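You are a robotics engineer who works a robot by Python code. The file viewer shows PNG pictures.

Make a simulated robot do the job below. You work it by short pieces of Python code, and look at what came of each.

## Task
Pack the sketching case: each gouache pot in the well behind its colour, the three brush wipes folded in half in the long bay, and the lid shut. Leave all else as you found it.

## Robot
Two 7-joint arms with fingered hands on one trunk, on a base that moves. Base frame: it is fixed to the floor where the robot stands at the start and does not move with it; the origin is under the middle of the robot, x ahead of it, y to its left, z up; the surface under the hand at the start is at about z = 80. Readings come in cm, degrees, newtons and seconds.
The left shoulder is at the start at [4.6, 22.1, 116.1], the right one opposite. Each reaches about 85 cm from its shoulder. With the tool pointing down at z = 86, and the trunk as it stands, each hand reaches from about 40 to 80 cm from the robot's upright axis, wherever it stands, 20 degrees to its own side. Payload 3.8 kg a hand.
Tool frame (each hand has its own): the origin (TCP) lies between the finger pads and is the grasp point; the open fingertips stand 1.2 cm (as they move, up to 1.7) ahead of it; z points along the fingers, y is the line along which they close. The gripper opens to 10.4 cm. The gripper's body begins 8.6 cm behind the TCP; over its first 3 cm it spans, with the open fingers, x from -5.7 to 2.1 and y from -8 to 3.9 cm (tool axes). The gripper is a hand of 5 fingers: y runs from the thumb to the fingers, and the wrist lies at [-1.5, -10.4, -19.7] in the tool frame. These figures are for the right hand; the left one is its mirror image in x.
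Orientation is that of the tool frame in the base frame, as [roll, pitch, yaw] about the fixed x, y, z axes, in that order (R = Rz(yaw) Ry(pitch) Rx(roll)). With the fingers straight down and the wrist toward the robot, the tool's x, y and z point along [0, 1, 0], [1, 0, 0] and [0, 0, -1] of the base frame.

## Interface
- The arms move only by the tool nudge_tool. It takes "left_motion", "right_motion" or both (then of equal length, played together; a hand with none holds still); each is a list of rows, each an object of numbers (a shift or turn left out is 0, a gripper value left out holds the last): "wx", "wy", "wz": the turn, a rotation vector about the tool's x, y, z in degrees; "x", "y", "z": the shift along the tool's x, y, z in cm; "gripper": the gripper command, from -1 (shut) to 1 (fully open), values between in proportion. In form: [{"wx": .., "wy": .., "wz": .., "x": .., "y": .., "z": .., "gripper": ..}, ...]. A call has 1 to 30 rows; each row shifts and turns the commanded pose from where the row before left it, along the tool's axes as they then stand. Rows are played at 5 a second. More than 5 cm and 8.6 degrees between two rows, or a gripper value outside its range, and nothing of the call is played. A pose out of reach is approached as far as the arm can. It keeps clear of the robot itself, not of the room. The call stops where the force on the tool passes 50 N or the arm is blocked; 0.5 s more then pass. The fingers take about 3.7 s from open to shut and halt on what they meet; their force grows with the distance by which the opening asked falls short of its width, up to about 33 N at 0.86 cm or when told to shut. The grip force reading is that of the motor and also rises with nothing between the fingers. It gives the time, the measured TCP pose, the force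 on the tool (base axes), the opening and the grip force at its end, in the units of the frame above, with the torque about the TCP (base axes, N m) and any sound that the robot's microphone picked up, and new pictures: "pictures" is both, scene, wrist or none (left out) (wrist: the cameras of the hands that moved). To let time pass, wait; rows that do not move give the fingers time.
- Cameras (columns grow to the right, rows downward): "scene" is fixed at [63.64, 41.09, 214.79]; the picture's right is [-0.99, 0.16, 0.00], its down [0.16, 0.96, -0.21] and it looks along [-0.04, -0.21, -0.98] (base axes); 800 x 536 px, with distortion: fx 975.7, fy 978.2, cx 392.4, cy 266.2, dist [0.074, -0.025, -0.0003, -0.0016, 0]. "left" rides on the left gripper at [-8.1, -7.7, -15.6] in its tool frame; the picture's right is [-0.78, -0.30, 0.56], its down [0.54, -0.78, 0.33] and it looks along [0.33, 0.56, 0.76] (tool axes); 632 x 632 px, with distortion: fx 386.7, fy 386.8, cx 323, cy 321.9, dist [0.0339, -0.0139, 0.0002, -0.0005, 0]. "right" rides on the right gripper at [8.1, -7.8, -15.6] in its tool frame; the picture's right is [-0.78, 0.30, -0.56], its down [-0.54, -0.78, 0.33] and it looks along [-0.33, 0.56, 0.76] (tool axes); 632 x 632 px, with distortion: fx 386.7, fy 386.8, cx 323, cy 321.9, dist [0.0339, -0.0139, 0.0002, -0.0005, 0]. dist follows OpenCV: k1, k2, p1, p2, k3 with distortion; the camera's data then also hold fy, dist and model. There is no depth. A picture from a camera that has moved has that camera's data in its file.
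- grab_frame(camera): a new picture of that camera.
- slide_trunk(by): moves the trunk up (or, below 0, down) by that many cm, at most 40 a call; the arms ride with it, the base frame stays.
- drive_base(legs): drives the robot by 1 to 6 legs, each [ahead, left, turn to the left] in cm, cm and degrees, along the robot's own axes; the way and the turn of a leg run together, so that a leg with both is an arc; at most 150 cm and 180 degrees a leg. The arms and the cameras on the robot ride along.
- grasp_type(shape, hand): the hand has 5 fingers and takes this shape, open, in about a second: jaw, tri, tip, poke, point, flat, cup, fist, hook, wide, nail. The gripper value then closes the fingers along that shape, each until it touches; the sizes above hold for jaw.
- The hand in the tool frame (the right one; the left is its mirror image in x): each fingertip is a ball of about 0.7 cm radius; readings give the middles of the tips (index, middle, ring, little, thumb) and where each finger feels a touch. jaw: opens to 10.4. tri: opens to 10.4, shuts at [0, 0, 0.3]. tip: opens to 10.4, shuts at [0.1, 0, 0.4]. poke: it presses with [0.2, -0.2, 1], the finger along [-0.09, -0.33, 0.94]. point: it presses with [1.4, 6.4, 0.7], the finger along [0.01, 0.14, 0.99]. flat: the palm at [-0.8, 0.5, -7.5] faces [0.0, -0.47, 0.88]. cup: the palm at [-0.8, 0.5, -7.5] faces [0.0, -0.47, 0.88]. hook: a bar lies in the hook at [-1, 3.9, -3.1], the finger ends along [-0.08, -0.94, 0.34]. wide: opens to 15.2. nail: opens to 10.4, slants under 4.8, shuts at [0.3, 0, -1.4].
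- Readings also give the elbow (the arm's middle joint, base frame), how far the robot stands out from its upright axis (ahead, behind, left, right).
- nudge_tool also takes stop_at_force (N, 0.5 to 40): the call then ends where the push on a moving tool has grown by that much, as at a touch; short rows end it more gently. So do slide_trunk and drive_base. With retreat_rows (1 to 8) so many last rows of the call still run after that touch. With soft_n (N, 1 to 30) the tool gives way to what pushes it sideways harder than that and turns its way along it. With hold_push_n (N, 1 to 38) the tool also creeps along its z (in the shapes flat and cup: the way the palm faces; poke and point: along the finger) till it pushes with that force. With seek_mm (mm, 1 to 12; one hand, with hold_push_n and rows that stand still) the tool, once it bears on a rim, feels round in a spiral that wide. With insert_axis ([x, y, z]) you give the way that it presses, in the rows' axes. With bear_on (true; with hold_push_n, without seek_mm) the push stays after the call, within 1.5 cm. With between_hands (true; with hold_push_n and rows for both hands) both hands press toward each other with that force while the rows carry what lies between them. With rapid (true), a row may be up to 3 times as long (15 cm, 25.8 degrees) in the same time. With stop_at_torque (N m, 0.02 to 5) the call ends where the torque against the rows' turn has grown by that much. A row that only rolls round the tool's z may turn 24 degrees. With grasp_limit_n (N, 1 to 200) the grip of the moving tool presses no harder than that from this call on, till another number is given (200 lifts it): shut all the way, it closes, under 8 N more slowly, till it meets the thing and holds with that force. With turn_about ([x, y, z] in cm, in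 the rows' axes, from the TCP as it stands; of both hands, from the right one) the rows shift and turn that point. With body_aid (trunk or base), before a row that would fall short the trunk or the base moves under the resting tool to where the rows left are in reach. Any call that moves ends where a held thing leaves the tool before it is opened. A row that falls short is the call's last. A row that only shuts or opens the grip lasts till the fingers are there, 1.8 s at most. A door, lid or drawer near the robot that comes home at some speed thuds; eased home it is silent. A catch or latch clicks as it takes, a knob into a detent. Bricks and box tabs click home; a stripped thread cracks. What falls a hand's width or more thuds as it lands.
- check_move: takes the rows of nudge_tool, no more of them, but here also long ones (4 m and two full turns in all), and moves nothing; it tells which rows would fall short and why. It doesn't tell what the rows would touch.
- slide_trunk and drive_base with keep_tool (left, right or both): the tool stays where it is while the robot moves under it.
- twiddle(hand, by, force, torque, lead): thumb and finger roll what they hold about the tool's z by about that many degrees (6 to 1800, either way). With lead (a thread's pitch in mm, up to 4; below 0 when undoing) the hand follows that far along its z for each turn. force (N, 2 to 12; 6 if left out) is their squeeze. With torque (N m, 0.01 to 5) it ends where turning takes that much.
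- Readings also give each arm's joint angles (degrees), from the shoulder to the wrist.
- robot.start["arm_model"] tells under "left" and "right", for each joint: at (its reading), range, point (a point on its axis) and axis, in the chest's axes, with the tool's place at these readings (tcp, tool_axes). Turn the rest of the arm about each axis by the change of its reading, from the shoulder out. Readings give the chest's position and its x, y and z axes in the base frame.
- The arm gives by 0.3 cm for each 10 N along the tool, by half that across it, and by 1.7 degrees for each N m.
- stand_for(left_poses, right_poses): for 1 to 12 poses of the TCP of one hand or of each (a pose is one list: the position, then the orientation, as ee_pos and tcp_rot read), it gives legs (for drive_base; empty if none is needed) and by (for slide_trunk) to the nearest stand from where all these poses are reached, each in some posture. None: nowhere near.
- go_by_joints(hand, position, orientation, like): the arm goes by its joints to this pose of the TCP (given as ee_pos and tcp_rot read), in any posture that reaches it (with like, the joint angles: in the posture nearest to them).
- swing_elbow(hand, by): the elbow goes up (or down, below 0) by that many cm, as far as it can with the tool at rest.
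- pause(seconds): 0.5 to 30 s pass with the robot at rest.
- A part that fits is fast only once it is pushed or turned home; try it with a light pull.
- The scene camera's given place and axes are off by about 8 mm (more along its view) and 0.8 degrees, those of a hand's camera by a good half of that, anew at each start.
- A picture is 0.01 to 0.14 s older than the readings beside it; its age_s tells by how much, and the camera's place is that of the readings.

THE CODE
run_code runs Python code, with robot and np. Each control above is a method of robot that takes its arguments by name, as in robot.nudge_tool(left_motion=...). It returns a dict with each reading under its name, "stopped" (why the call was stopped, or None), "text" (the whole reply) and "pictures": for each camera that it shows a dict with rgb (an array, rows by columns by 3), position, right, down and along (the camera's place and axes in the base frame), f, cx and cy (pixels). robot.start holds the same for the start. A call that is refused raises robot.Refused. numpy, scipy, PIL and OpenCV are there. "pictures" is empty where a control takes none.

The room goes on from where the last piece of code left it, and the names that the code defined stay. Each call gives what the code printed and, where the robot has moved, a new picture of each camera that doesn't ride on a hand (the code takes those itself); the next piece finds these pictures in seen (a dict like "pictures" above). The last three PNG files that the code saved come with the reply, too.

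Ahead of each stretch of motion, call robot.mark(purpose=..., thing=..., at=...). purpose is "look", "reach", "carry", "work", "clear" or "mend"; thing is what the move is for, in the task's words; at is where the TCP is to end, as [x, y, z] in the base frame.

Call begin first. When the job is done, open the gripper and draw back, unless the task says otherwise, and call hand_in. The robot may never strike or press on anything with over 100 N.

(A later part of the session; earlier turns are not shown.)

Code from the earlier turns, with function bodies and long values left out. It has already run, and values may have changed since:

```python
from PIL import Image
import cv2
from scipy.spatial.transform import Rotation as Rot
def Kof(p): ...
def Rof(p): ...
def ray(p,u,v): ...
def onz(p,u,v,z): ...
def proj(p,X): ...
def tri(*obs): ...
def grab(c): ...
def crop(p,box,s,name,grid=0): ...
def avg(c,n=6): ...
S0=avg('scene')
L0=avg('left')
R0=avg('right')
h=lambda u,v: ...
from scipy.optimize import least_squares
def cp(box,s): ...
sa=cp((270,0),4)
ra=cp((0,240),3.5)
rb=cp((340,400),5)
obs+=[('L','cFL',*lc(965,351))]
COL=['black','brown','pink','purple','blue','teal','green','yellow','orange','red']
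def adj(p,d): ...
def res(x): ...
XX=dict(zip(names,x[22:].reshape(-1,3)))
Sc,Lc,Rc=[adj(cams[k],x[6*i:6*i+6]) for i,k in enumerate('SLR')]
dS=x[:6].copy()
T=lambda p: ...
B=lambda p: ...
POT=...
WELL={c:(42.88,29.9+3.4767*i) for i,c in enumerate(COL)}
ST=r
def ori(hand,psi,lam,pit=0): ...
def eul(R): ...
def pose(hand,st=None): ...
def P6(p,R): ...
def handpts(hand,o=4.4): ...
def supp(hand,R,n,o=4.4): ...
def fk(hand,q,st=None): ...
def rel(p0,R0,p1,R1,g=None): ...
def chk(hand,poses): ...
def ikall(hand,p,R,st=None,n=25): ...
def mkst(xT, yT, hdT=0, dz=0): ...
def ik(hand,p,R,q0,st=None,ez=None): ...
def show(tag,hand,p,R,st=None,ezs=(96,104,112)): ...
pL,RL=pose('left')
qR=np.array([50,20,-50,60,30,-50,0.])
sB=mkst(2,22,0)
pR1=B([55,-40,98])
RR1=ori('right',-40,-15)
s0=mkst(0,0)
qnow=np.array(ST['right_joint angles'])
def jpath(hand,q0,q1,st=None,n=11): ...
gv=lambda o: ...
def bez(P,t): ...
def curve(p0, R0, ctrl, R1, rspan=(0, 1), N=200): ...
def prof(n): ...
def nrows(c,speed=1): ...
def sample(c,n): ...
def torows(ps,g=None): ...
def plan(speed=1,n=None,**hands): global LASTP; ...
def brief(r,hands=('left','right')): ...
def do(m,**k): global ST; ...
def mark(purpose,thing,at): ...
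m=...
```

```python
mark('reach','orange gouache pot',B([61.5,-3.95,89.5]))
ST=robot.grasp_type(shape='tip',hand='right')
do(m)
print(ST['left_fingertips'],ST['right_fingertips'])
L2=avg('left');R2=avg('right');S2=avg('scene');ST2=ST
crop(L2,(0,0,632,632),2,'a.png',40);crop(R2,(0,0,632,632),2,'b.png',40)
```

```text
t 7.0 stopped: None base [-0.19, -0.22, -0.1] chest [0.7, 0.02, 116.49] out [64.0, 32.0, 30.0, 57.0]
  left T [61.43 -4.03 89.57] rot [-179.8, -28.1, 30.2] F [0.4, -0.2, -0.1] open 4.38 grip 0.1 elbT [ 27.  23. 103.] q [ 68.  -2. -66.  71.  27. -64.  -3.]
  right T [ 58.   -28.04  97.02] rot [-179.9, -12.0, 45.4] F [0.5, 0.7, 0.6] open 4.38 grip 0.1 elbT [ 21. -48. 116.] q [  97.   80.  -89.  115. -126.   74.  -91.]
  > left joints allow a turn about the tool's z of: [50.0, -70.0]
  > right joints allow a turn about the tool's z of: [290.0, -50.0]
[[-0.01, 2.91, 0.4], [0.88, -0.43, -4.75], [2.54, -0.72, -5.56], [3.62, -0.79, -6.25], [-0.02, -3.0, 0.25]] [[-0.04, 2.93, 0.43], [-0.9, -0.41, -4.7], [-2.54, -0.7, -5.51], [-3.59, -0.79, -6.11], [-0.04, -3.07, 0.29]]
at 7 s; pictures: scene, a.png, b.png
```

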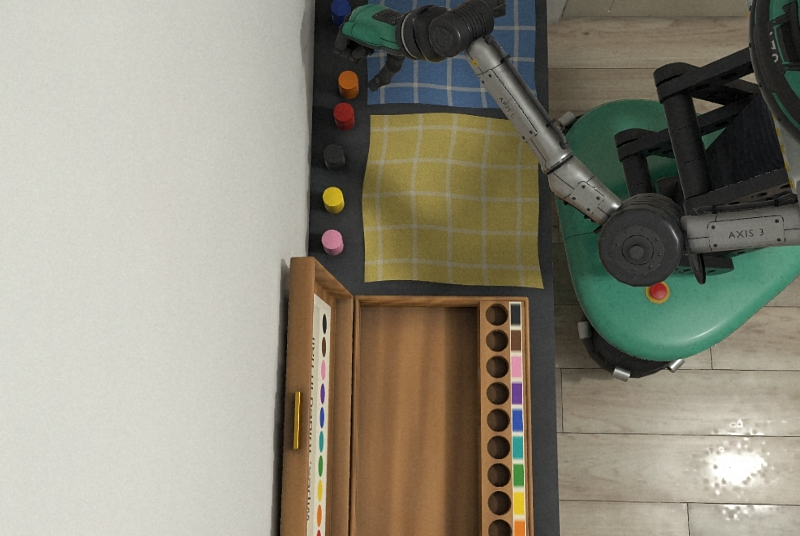

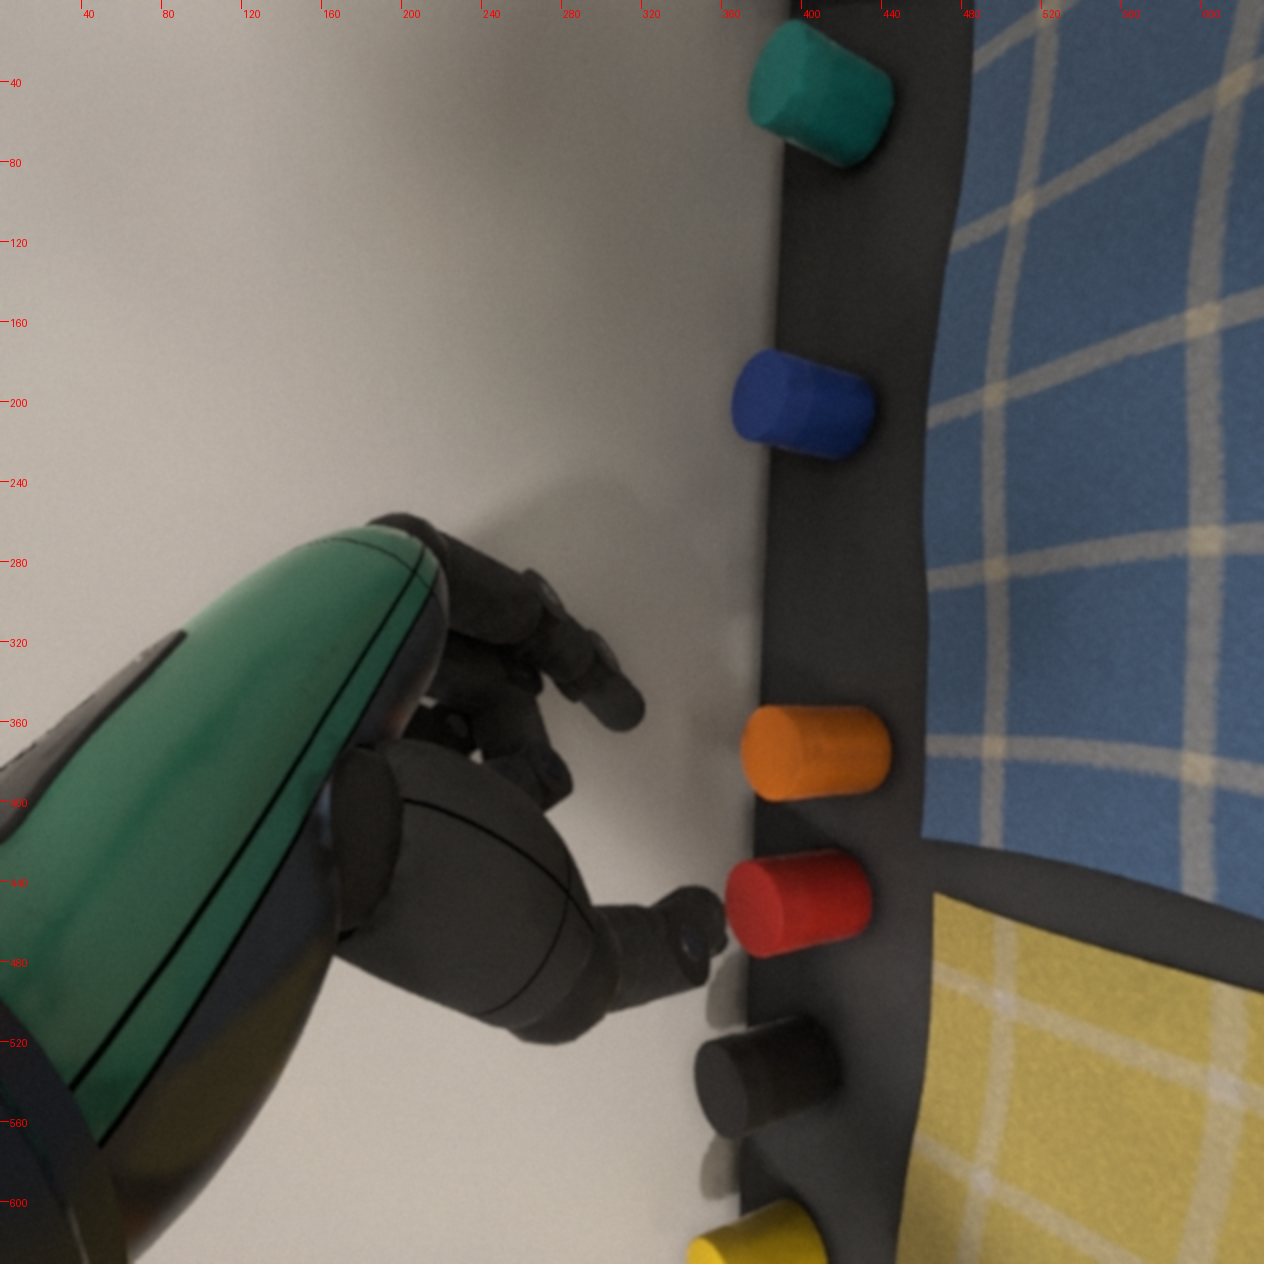

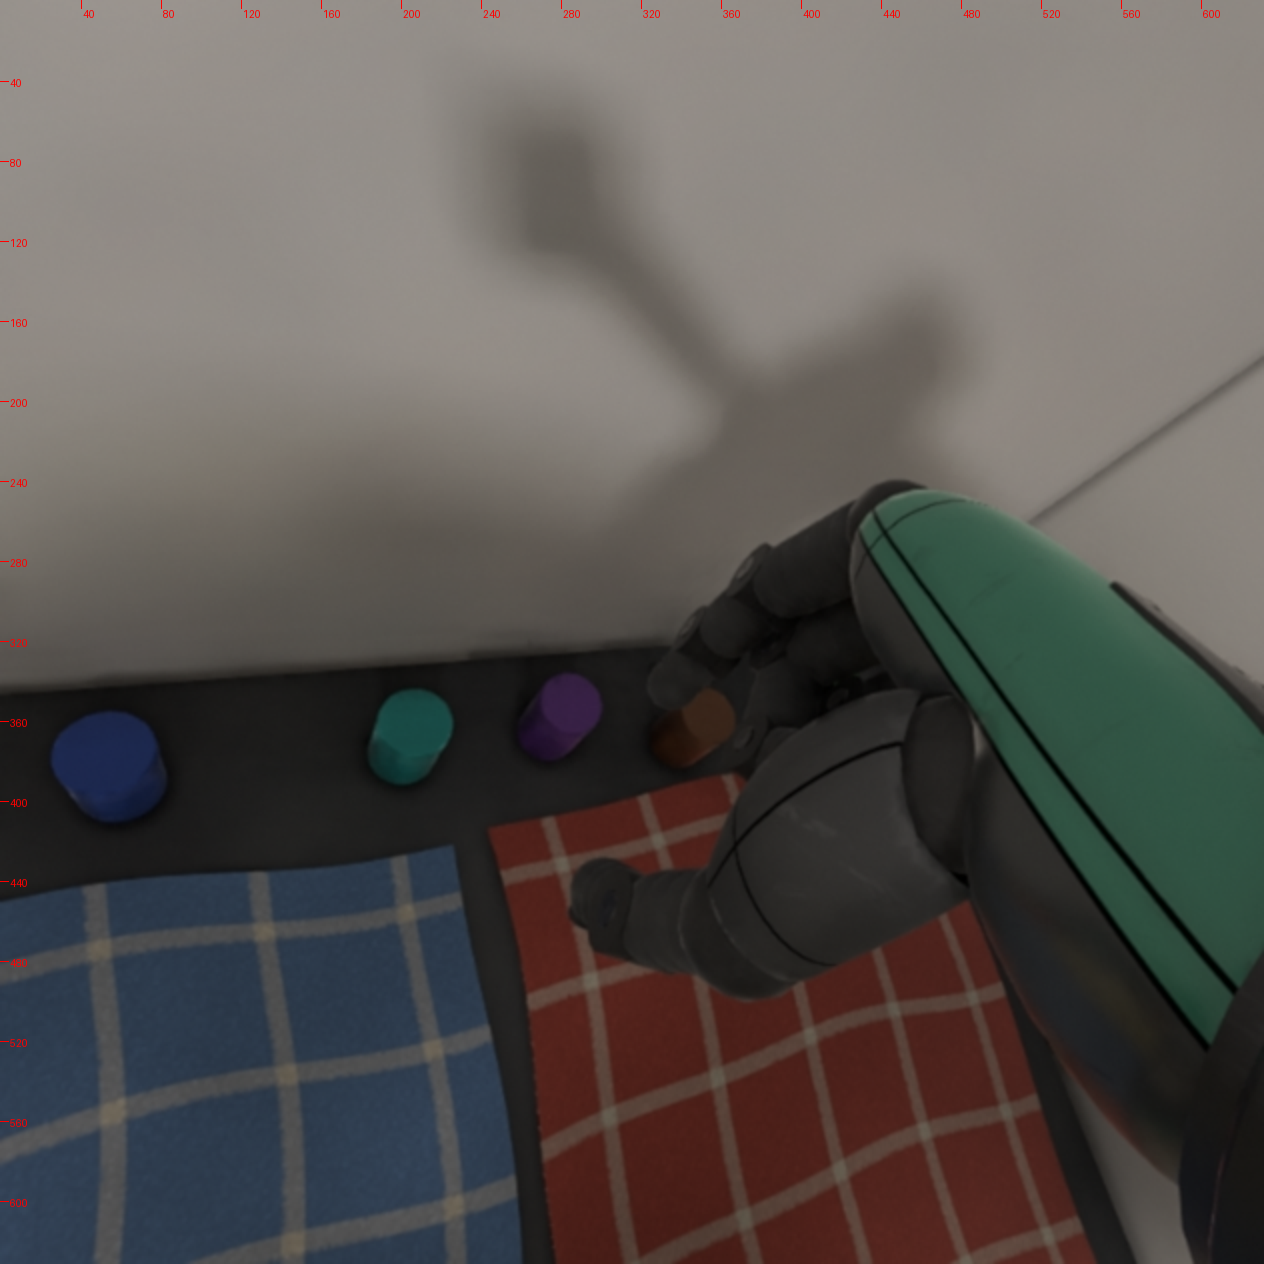

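```python
from scipy.ndimage import map_coordinates, gaussian_filter
from PIL import ImageDraw
def tips(hand,st): 
    p,R=pose(hand,st); return np.array(st[hand+'_fingertips'])@R.T+p
def overlay(p,box,s,name,curves=(),pts=(),gain=1.0):
    a=np.clip(p['rgb'].astype(float)*gain,0,255).astype(np.uint8)
    im=Image.fromarray(a).crop(box); im=im.resize((int(im.width*s),int(im.height*s)),Image.BICUBIC); d=ImageDraw.Draw(im)
    f=lambda q:((q[0]+.5-box[0])*s-.5,(q[1]+.5-box[1])*s-.5)
    for c in curves: d.line([f(q) for q in c],fill=(0,255,0),width=1)
    for q in pts:
        X,Y=f(q); d.ellipse([X-1.5,Y-1.5,X+1.5,Y+1.5],fill=(255,0,255))
    im.save(name)
AA=np.linspace(0,2*np.pi,73)
def circ(c,r,ax=(0,0,1)):
    ax=np.array(ax,float);ax/=np.linalg.norm(ax);e1=np.cross(ax,[0.3,0.9,0.1]);e1/=np.linalg.norm(e1);e2=np.cross(ax,e1)
    return np.array(c)+r*(np.outer(np.cos(AA),e1)+np.outer(np.sin(AA),e2))
def sph(p,c,r=.7): return proj(p,circ(c,r,c-p['position']))
def cyl(c,r,hh,ax=(0,0,1)):
    ax=np.array(ax,float);ax/=np.linalg.norm(ax); return np.r_[circ(c,r,ax),circ(np.array(c)+ax*hh,r,ax)]
def hull(uv):
    hh=cv2.convexHull(uv.astype(np.float32))[:,0].astype(float); return np.r_[hh,hh[:1]]
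cv=[sph(L2,t) for t in tips('left',ST2)[[0,4]]]+[hull(proj(L2,cyl(B([*POT[c],80.35]),1.35,4))) for c in ['orange','red','black','blue']]
overlay(L2,(270,300,470,500),6,'a.png',cv,gain=1.5)
cv=[sph(R2,t) for t in tips('right',ST2)[[0,4]]]+[hull(proj(R2,cyl(B([*POT[c],80.35]),1.35,4))) for c in ['teal','purple','brown','blue']]
overlay(R2,(170,300,380,500),6,'b.png',cv,gain=2.2)
```

```text
at 7 s; pictures: a.png, b.png
```

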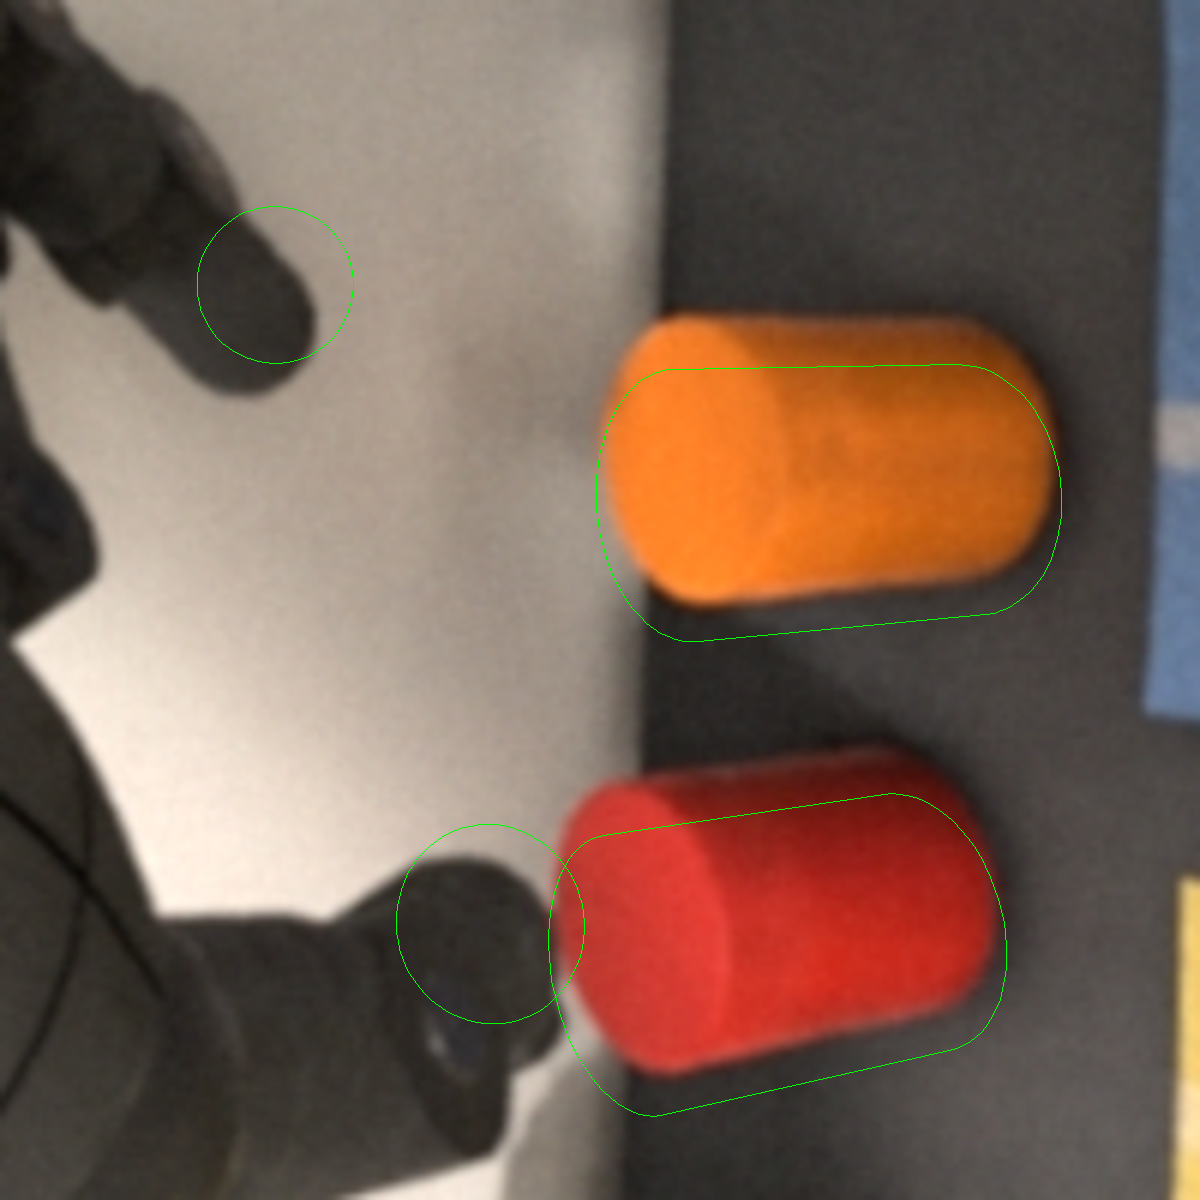

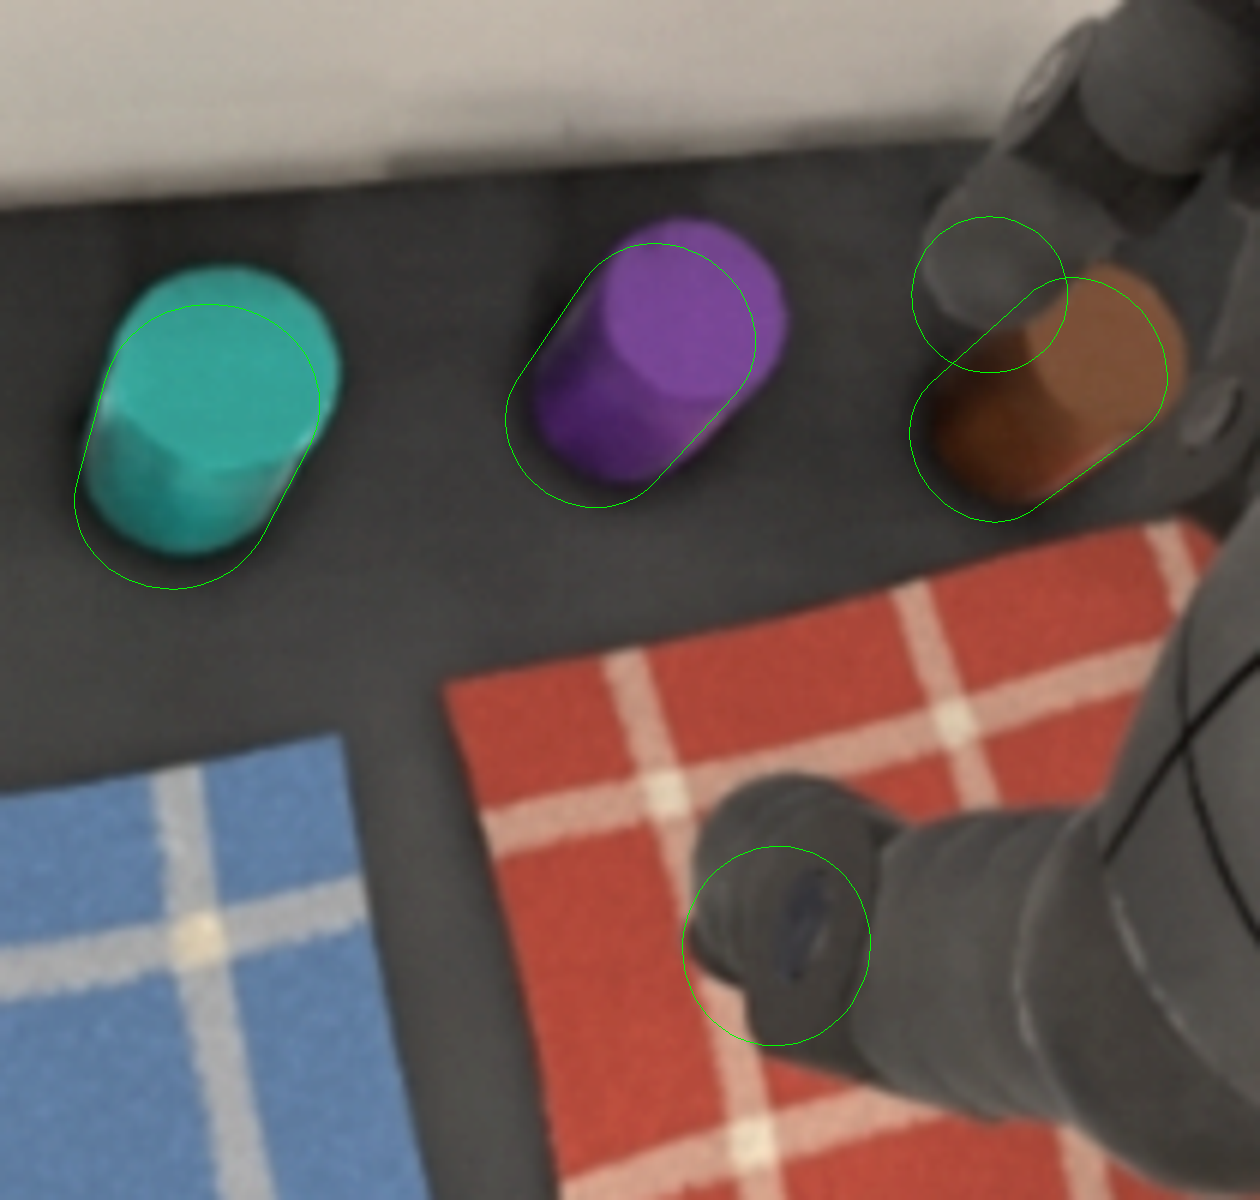

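```python
def fproj(cam,X):
    c=(np.atleast_2d(X)-cam['position'])@cam['Rm']; x=c[:,0]/c[:,2]; y=c[:,1]/c[:,2]; k1,k2,p1,p2,k3=cam['dist']; r2=x*x+y*y
    s=1+k1*r2+k2*r2*r2
    return np.c_[cam['f']*(x*s+2*p1*x*y+p2*(r2+2*x*x))+cam['cx'],cam['fy']*(y*s+p1*(r2+2*y*y)+2*p2*x*y)+cam['cy']]
def mk(p,pos,Rm):
    q=dict(p);q['position']=pos;q['Rm']=Rm;q['right'],q['down'],q['along']=Rm.T;return q
rv=lambda d:Rot.from_rotvec(np.radians(d)).as_matrix()
def hcam(p,hand,st,he,fe=np.zeros(6)):
    # told camera + mount error (camera axes) + error of the told tool pose (about the TCP)
    R=p.setdefault('R0',Rof(p)); pos=np.array(p['position'])+R@he[:3]; R=R@rv(he[3:]); t=np.array(st[hand+'_ee_pos']); E=rv(fe[3:])
    return mk(p,t+fe[:3]+E@(pos-t),E@R)
def scam(p,d): return mk(p,np.array(p['position'])+d[:3],rv(d[3:])@p.setdefault('R0',Rof(p)))
def lin(p):
    if 'lin' not in p: p['lin']=gaussian_filter(p['rgb'].astype(float),(0.6,0.6,0))
    return p['lin']
def edges(p,uv,rng=4,step=2.0,minc=14,inside=None):
    H=hull(uv); seg=np.linalg.norm(np.diff(H,axis=0),axis=1); s=np.r_[0,np.cumsum(seg)]; u=np.arange(0,s[-1],step)
    at=lambda u:np.c_[np.interp(u%s[-1],s,H[:,0]),np.interp(u%s[-1],s,H[:,1])]
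    Q=at(u); t=at(u+1)-at(u-1); n=np.c_[t[:,1],-t[:,0]]; n/=np.linalg.norm(n,axis=1)[:,None]
    n*=np.sign(((Q-Q.mean(0))*n).sum(1))[:,None]
    ds=np.arange(-rng-2,rng+2.01,.25); E=[];N=[];I=lin(p)
    for q,nn in zip(Q,n):
        xy=q+np.outer(ds,nn)
        if xy.min()<1 or xy[:,0].max()>I.shape[1]-2 or xy[:,1].max()>I.shape[0]-2: continue
        pr=np.array([map_coordinates(I[...,k],[xy[:,1],xy[:,0]],order=1) for k in range(3)]).T
        g=np.linalg.norm(pr[8:]-pr[:-8],axis=1); dd=ds[4:-4]; k=np.argmax(np.where(abs(dd)<=rng,g,0))
        if g[k]<minc or abs(dd[k])>=rng: continue
        if inside is not None and not inside(pr[max(k+4-10,0)],pr[min(k+4+10,len(pr)-1)]): continue
        sl=slice(max(k-6,0),k+7); w=np.clip(g[sl]-0.6*g[k],0,None); E.append(q+nn*(w@dd[sl])/w.sum());N.append(nn)
    return np.array(E).reshape(-1,2),np.array(N).reshape(-1,2)
def eres(uv,E,N): return (E*N).sum(1)-(N@uv.T).max(1)
sat=lambda c:(c.max()-c.min())/(c.max()+5)
pot_in=lambda a,b:sat(a)>0.25 and sat(b)<sat(a)-0.1
IM={'S0':(S0,'scene',None),'L0':(L0,'left',robot.start),'R0':(R0,'right',robot.start),'L2':(L2,'left',ST2),'R2':(R2,'right',ST2)}
PO=[({'S':'S0','L':'L0','R':'R0'}[c],n,u,v) for c,n,u,v in obs if n[0] in 'cd']
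def addp(im,f,**k):
    for n,a in k.items(): PO.append((im,'c'+n,*f(*a)))
addp('L2',h,b00=(994,748),b01=(1197,770),b10=(995,571),b11=(1205,540),b20=(994,393),b21=(1203,321),b30=(1022,206),b31=(1236,84),bFL=(922,837),FR=(934,892),**{'00':(1004,1000),'01':(1226,1086),'10':(983,1181)})
addp('S0',sa,b00=(449,345),b01=(583,343),b10=(447,218),b11=(581,212),b20=(441,95),b21=(576,88),b22=(712,92),b04=(992,364))
addp('R0',ra,b00=(1075,705),b04=(802,1190),b22=(1140,1052))
addp('R0',rb,b40=(259,583),b31=(115,641),b41=(213,748),b32=(48,805),b42=(157,924),bFR=(323,552),rFL=(361,568),r00=(399,682),r10=(492,751),r01=(360,838),r02=(305,999),r12=(410,1086))
addp('R2',h,b20=(98,947),b30=(263,932),b40=(405,913),b21=(113,1111),b31=(287,1073),b41=(433,1049),b32=(293,1245),b42=(453,1208),bFR=(454,846),rFL=(488,828),r00=(562,864),r10=(658,840),r01=(591,980),r02=(608,1117),r12=(716,1078))
la=cp((270,300),6);r2=cp((170,300),6)
TO=[('L2',0,*la(243,323)),('L2',4,*la(462,960)),('R2',0,*r2(992,258)),('R2',4,*r2(793,880))]
V={'scene':dS.copy(),'left':np.zeros(6),'right':np.zeros(6),'zt':np.array([80.35]),'zc':np.array([80.54]),'zd':np.array([92.4]),'pot':np.array([1.38,4.0]),'well':np.array([42.88,29.9,0,3.4767,85.77,1.5])}
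for k in IM:
    if k[0]!='S': V['fe'+k]=np.zeros(6)
for c in POT: V['p'+c]=np.array(POT[c])
for n in {o[1] for o in PO}:
    if n in XX: V[n]=XX[n].copy()
    else:
        o=[o for o in PO if o[1]==n][0]; V[n]=onz(IM[o[0]][0],o[2],o[3],80.5)
def getcam(V,k,fe=True):
    p,hd,st=IM[k]
    return scam(p,V['scene']) if hd=='scene' else hcam(p,hd,st,V[hd],V['fe'+k] if fe else np.zeros(6))
def wellc(V,i):
    x0,y0,a,pt,z,r_=V['well']; a=np.radians(a); return B([x0-np.sin(a)*pt*i,y0+np.cos(a)*pt*i,z])
def model(V,n):
    if n[0]=='p': return cyl(B([*V[n],V['zt'][0]]),*V['pot'])
    return circ(wellc(V,COL.index(n[1:])),V['well'][5])
EO=[]
def BA(V,verbose=True):
    keys=list(V);ix=np.r_[0,np.cumsum([len(V[k]) for k in keys])]
    un=lambda x:{k:x[ix[i]:ix[i+1]] for i,k in enumerate(keys)}
    grp={k:[o for o in PO if o[0]==k] for k in IM}; pn=sorted({o[1] for o in PO})
    def f(x):
        W=un(x);cs={k:getcam(W,k) for k in IM};r=[]
        for k,oo in grp.items():
            if oo: r.append(((fproj(cs[k],np.array([W[o[1]] for o in oo]))-np.array([o[2:] for o in oo]))/(0.3 if k[0]=='S' else 0.6)).ravel())
        for k,i,u,v in TO:
            r.append((fproj(getcam(W,k,False),tips(IM[k][1],IM[k][2])[i])[0]-(u,v))/1.2)
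        for k,n,E,N in EO: r.append(eres(fproj(cs[k],model(W,n)),E,N)/(0.3*np.sqrt(len(E)/8)))
        r+=[W['scene']/np.array([.5,.5,.8,.5,.5,.5]),W['left']/.3,W['right']/.3]+[W[k]/np.array([.2,.2,.2,.25,.25,.25]) for k in W if k[:2]=='fe']
        r.append(np.array([W[n][2]-W['z'+n[0]][0] for n in pn])/0.04)
        r.append((x-x0)*0.01)
        return np.concatenate(r)
    x0=np.concatenate([V[k] for k in keys]); s=least_squares(f,x0,loss='soft_l1',f_scale=2,max_nfev=15,x_scale='jac')
    W=un(s.x); sd=un(np.sqrt(np.diag(np.linalg.inv(s.jac.T@s.jac))))
    if verbose:
        print('rms',np.sqrt(np.mean(s.fun**2)))
        for k in W:
            if k[0] not in 'cd': print(k,W[k].round(3),'+-',sd[k].round(2))
    return W
V=BA(V)
```

```text
rms 1.0015362743013
scene [ 0.15  0.79  0.11 -0.11 -0.28  0.42] +- [0.4  0.4  0.48 0.16 0.19 0.2 ]
left [ 0.    0.04 -0.03 -0.03  0.03  0.16] +- [0.14 0.17 0.22 0.23 0.23 0.22]
right [ 0.05  0.07  0.06 -0.02  0.09 -0.19] +- [0.11 0.16 0.22 0.22 0.22 0.22]
zt [80.35] +- [100.]
zc [80.52] +- [0.27]
zd [92.42] +- [0.24]
pot [1.38 4.  ] +- [100. 100.]
well [42.88 29.9  -0.    3.48 85.77  1.5 ] +- [100. 100. 100. 100. 100. 100.]
feL0 [ 0.07 -0.44  0.16 -0.35 -0.16 -0.6 ] +- [0.18 0.27 0.19 0.24 0.24 0.3 ]
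feR0 [ 0.01 -0.12  0.03 -0.16 -0.03  0.1 ] +- [0.16 0.16 0.17 0.2  0.21 0.19]
feL2 [0.01 0.09 0.08 0.31 0.04 0.11] +- [0.16 0.16 0.17 0.26 0.23 0.21]
feR2 [-0.24  0.21 -0.98  0.39  0.28 -0.45] +- [0.19 0.19 0.25 0.33 0.29 0.24]
ppink [65.29 19.38] +- [100. 100.]
pyellow [65.31 13.29] +- [100. 100.]
pblack [65.33  7.07] +- [100. 100.]
pred [64.06  0.9 ] +- [100. 100.]
porange [63.54 -3.95] +- [100. 100.]
pblue [ 64.8  -14.91] +- [100. 100.]
pteal [ 64.5  -25.08] +- [100. 100.]
ppurple [ 64.71 -31.38] +- [100. 100.]
pbrown [ 63.43 -38.03] +- [100. 100.]
pgreen [ 63.82 -46.5 ] +- [100. 100.]
at 7 s; pictures: none, as the robot has not moved
```

```python
well_in=lambda a,b:a.sum()<0.75*b.sum()
VIS={'S0':['ppink','pyellow','pred','porange','pblue','pblack']+['w'+c for c in COL[:8]],'L0':['w'+c for c in COL[1:]],'R0':['ppink','pyellow','pred','porange','ppurple','pbrown','pgreen'],'L2':['porange','pred','pblue','pteal','pblack'],'R2':['pblue','pteal','ppurple','pbrown']}
def collect(V,rng):
    out=[]
    for k,ns in VIS.items():
        cam=getcam(V,k)
        for n in ns:
            ins=well_in if n[0]=='w' else ((lambda a,b:a.sum()<b.sum()) if n=='pblack' else pot_in)
            E,N=edges(IM[k][0],fproj(cam,model(V,n)),rng,2.0,8 if n=='pblack' else 12,ins)
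            if len(E)>6: out.append((k,n,E,N))
    return out
EO=collect(V,4);V=BA(V,False);EO=collect(V,2);V=BA(V)
def showfit(k,box,s,name,gain=1.4):
    cam=getcam(V,k);overlay(IM[k][0],box,s,name,[hull(fproj(cam,model(V,n))) for n in VIS[k]],[e for kk,n,E,N in EO if kk==k for e in E],gain)
showfit('L2',(280,310,480,590),4.5,'a.png');showfit('S0',(300,70,540,400),4,'b.png')
for k,n,E,N in EO:
    r_=eres(fproj(getcam(V,k),model(V,n)),E,N);print(k,n,len(E),'%.2f %.2f'%(r_.mean(),r_.std()),end=' | ')
```

```text
rms 0.4323102284949719
scene [-0.01  0.64  0.31 -0.08 -0.41  0.17] +- [0.31 0.28 0.37 0.1  0.13 0.16]
left [ 0.2  -0.22 -0.11  0.27  0.17  0.3 ] +- [0.07 0.09 0.16 0.21 0.19 0.19]
right [-0.25  0.37 -0.09 -0.09  0.53 -0.16] +- [0.08 0.09 0.16 0.19 0.21 0.19]
zt [80.34] +- [0.21]
zc [80.19] +- [0.21]
zd [92.18] +- [0.19]
pot [1.4  3.68] +- [0.01 0.02]
well [42.82 29.8  -0.29  3.49 85.45  1.49] +- [0.15 0.14 0.16 0.01 0.21 0.01]
feL0 [-0.06 -0.19  0.09  0.1  -0.01 -0.47] +- [0.17 0.18 0.16 0.18 0.2  0.2 ]
feR0 [ 0.05 -0.01 -0.03 -0.18 -0.19 -0.  ] +- [0.14 0.13 0.14 0.18 0.19 0.16]
feL2 [ 0.11  0.34  0.02 -0.1   0.03  0.12] +- [0.15 0.16 0.15 0.18 0.2  0.19]
feR2 [-0.1  -0.17 -0.1  -0.05  0.17  0.01] +- [0.15 0.17 0.14 0.19 0.21 0.17]
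ppink [65.34 19.14] +- [0.18 0.14]
pyellow [65.33 12.99] +- [0.18 0.14]
pblack [65.3  6.7] +- [0.17 0.14]
pred [64.04  0.48] +- [0.17 0.14]
porange [63.45 -4.37] +- [0.17 0.15]
pblue [ 64.7  -15.56] +- [0.17 0.17]
pteal [ 64.45 -25.54] +- [0.18 0.19]
ppurple [ 64.51 -32.14] +- [0.19 0.22]
pbrown [ 63.12 -38.71] +- [0.2  0.24]
pgreen [ 63.93 -48.39] +- [0.22 0.29]
S0 ppink 38 -0.07 0.17 | S0 pyellow 38 -0.08 0.21 | S0 pred 39 -0.04 0.32 | S0 porange 40 -0.08 0.15 | S0 pblue 31 0.00 0.26 | S0 pblack 22 0.01 0.53 | S0 wblack 35 0.13 0.24 | S0 wbrown 35 0.03 0.20 | S0 wpink 36 0.10 0.30 | S0 wpurple 36 0.05 0.13 | S0 wblue 37 0.04 0.16 | S0 wteal 37 0.06 0.11 | S0 wgreen 37 0.05 0.14 | S0 wyellow 38 0.03 0.19 | L0 wbrown 50 0.07 0.15 | L0 wpink 48 0.04 0.21 | L0 wpurple 45 -0.06 0.10 | L0 wblue 43 -0.03 0.14 | L0 wteal 40 -0.06 0.14 | L0 wgreen 38 -0.10 0.12 | L0 wyellow 36 -0.08 0.19 | L0 worange 35 -0.11 0.13 | L0 wred 33 -0.13 0.13 | R0 ppink 42 -0.06 0.17 | R0 pyellow 41 -0.03 0.17 | R0 pred 40 -0.15 0.30 | R0 porange 40 -0.05 0.24 | R0 ppurple 30 0.29 0.57 | R0 pbrown 19 0.04 0.18 | R0 pgreen 21 0.08 0.60 | L2 porange 104 0.02 0.28 | L2 pred 101 0.05 0.39 | L2 pblue 75 -0.13 0.26 | L2 pteal 112 0.11 0.23 | L2 pblack 49 0.23 1.04 | R2 pblue 78 -0.03 0.29 | R2 pteal 69 0.09 0.19 | R2 ppurple 59 -0.07 0.24 | R2 pbrown 32 -0.06 0.36 |
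at 7 s; pictures: a.png, b.png
```

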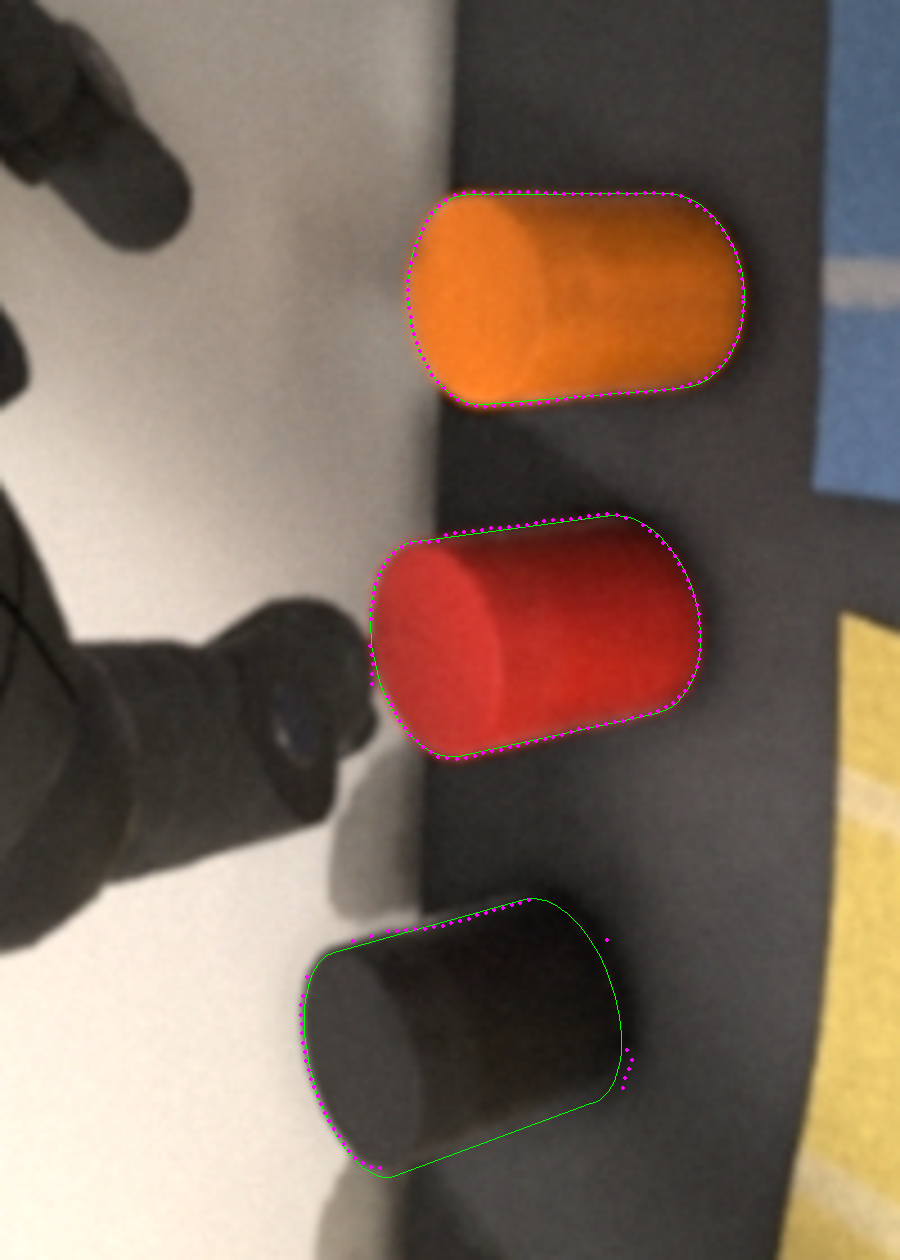

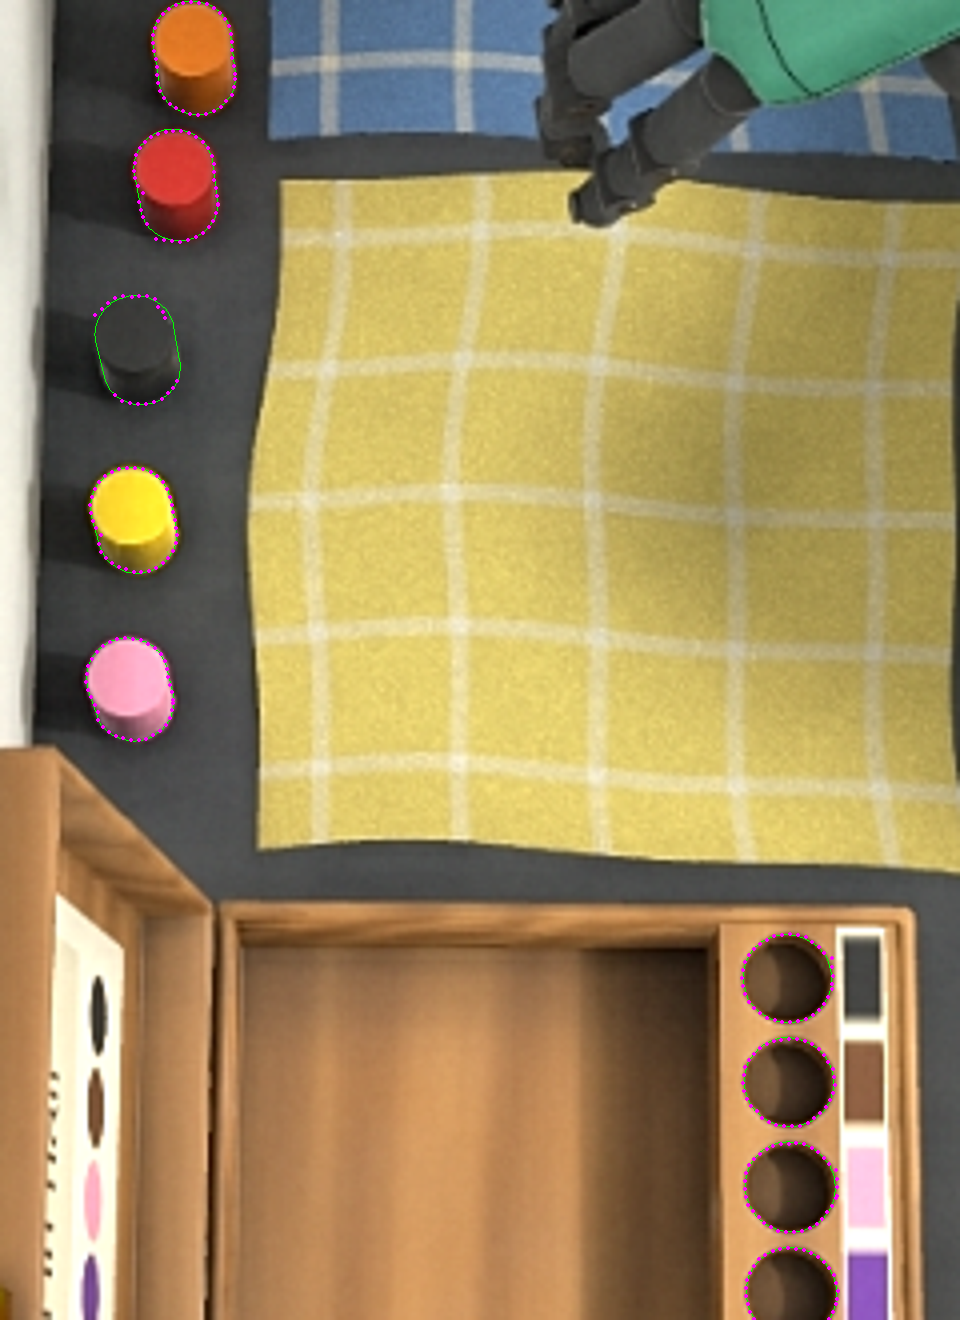

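```python
cR=getcam(V,'R0');print('corner',T(onz(cR,*rb(855,748),80.2)),T(onz(cR,*rb(810,1150),80.2)))
GD=0.78
def gpose(V,c,R,fe):
    return B([*V['p'+c],V['zt'][0]+V['pot'][1]-GD])-fe[:3]-R@np.array([0,-0.05,0.33])
Rg=ori('left',50,28); g=gpose(V,'orange',Rg,V['feL2'])
mark('reach','orange gouache pot',g)
do(plan(speed=0.4,left=dict(ctrl=[g+[0,0,4.5],g+[0,0,3],g],R=Rg)))
print('err',pose('left')[0]-g)
L3=avg('left',4)
cam=hcam(L3,'left',ST,V['left'],V['feL2'])
overlay(L3,(250,300,470,500),5,'a.png',[sph(cam,t+V['feL2'][:3]) for t in tips('left',ST)[[0,4]]]+[hull(fproj(cam,model(V,'porange')))],gain=1.4)
```

```text
corner [ 68.33 -54.93  80.2 ] [ 54.75 -55.04  80.2 ]
t 8.3 stopped: None base [-0.19, -0.22, -0.1] chest [0.72, -0.01, 116.51] out [66.0, 32.0, 30.0, 57.0]
  left T [63.33 -4.94 83.51] rot [180.0, -27.8, 30.2] F [0.0, -0.3, 0.1] open 4.38 grip 0.0 elbT [ 28.  22. 105.] q [ 75.  -4. -83.  58.  36. -50.   5.]
  > left joints allow a turn about the tool's z of: [40.0, -60.0]
err [ 0.01 -0.08 -0.01]
at 8 s; pictures: scene, a.png
```

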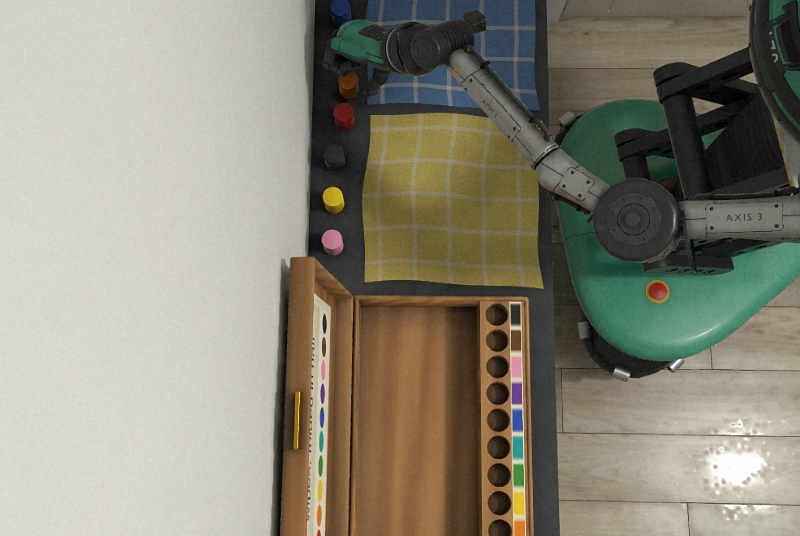

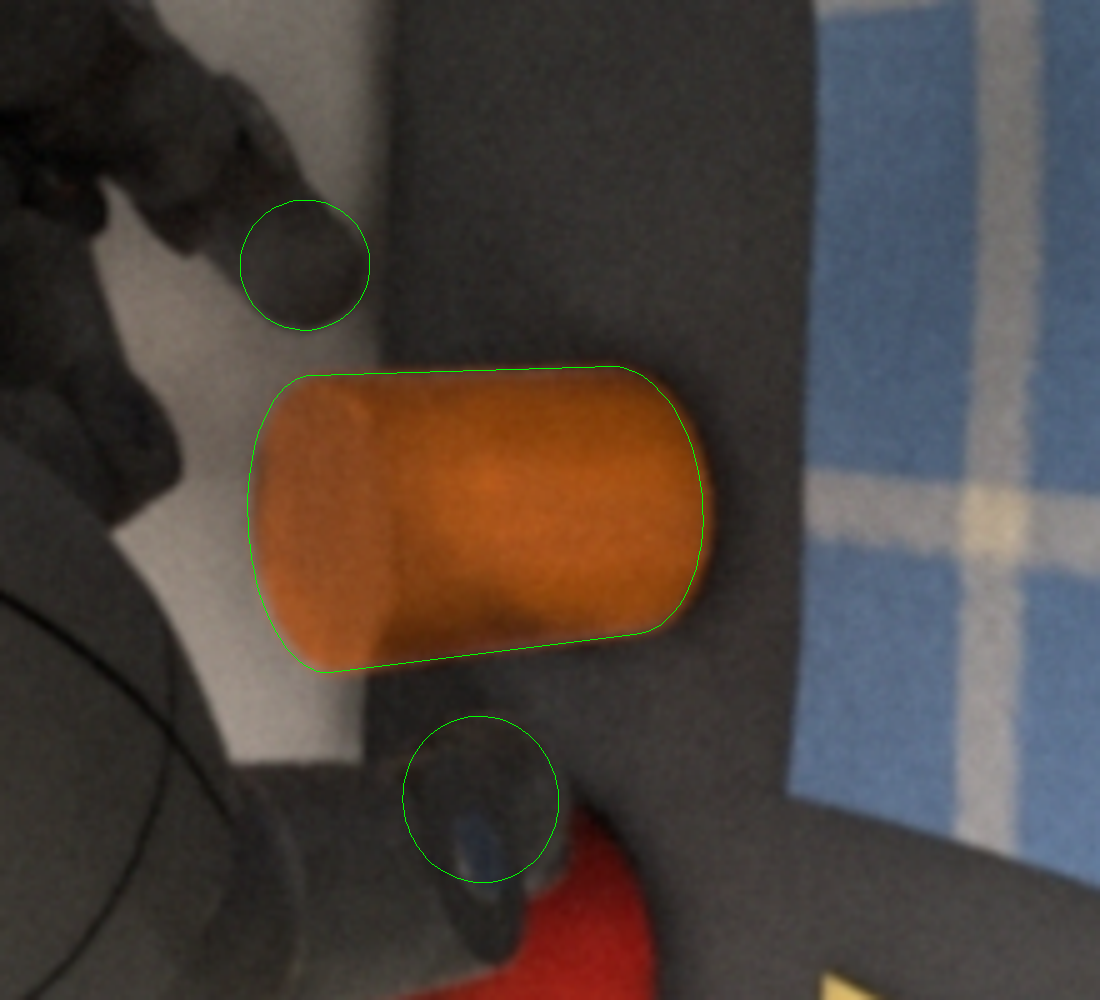

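```python
IM['L3']=(L3,'left',ST);V['feL3']=V['feL2'].copy();VIS['L3']=['porange','pblue']
do({'left_motion':[{'gripper':-1}]},grasp_limit_n=12)
print(ST['left_fingertips'])
L4=avg('left',4);ST4=ST
cam=hcam(L4,'left',ST,V['left'],V['feL2'])
overlay(L4,(250,300,470,500),5,'a.png',[sph(cam,t+V['feL2'][:3]) for t in tips('left',ST)[[0,4]]]+[hull(fproj(cam,model(V,'porange')))],gain=1.4)
```

```text
t 10.0 stopped: None base [-0.19, -0.22, -0.1] chest [0.7, -0.01, 116.52] out [65.0, 32.0, 30.0, 57.0]
  left T [63.33 -4.86 83.46] rot [180.0, -27.8, 30.3] F [0.0, -0.1, 0.1] open 2.58 grip 11.9 elbT [ 28.  22. 105.] q [ 75.  -4. -83.  58.  36. -50.   5.]
  > left_mean force: [0.1, -0.23, 0.1]
  > left_touch: [[0.06, 1.43, 0.37], -, -, -, [-0.1, -1.41, 0.36]]
  > right_mean force: [-0.16, 0.3, 0.07]
  > left joints allow a turn about the tool's z of: [40.0, -60.0]
[[-0.07, 1.92, 0.35], [0.91, -0.26, -5.23], [2.49, -0.62, -5.99], [3.63, -0.66, -6.62], [0.02, -1.85, 0.28]]
at 10 s; pictures: scene, a.png
```

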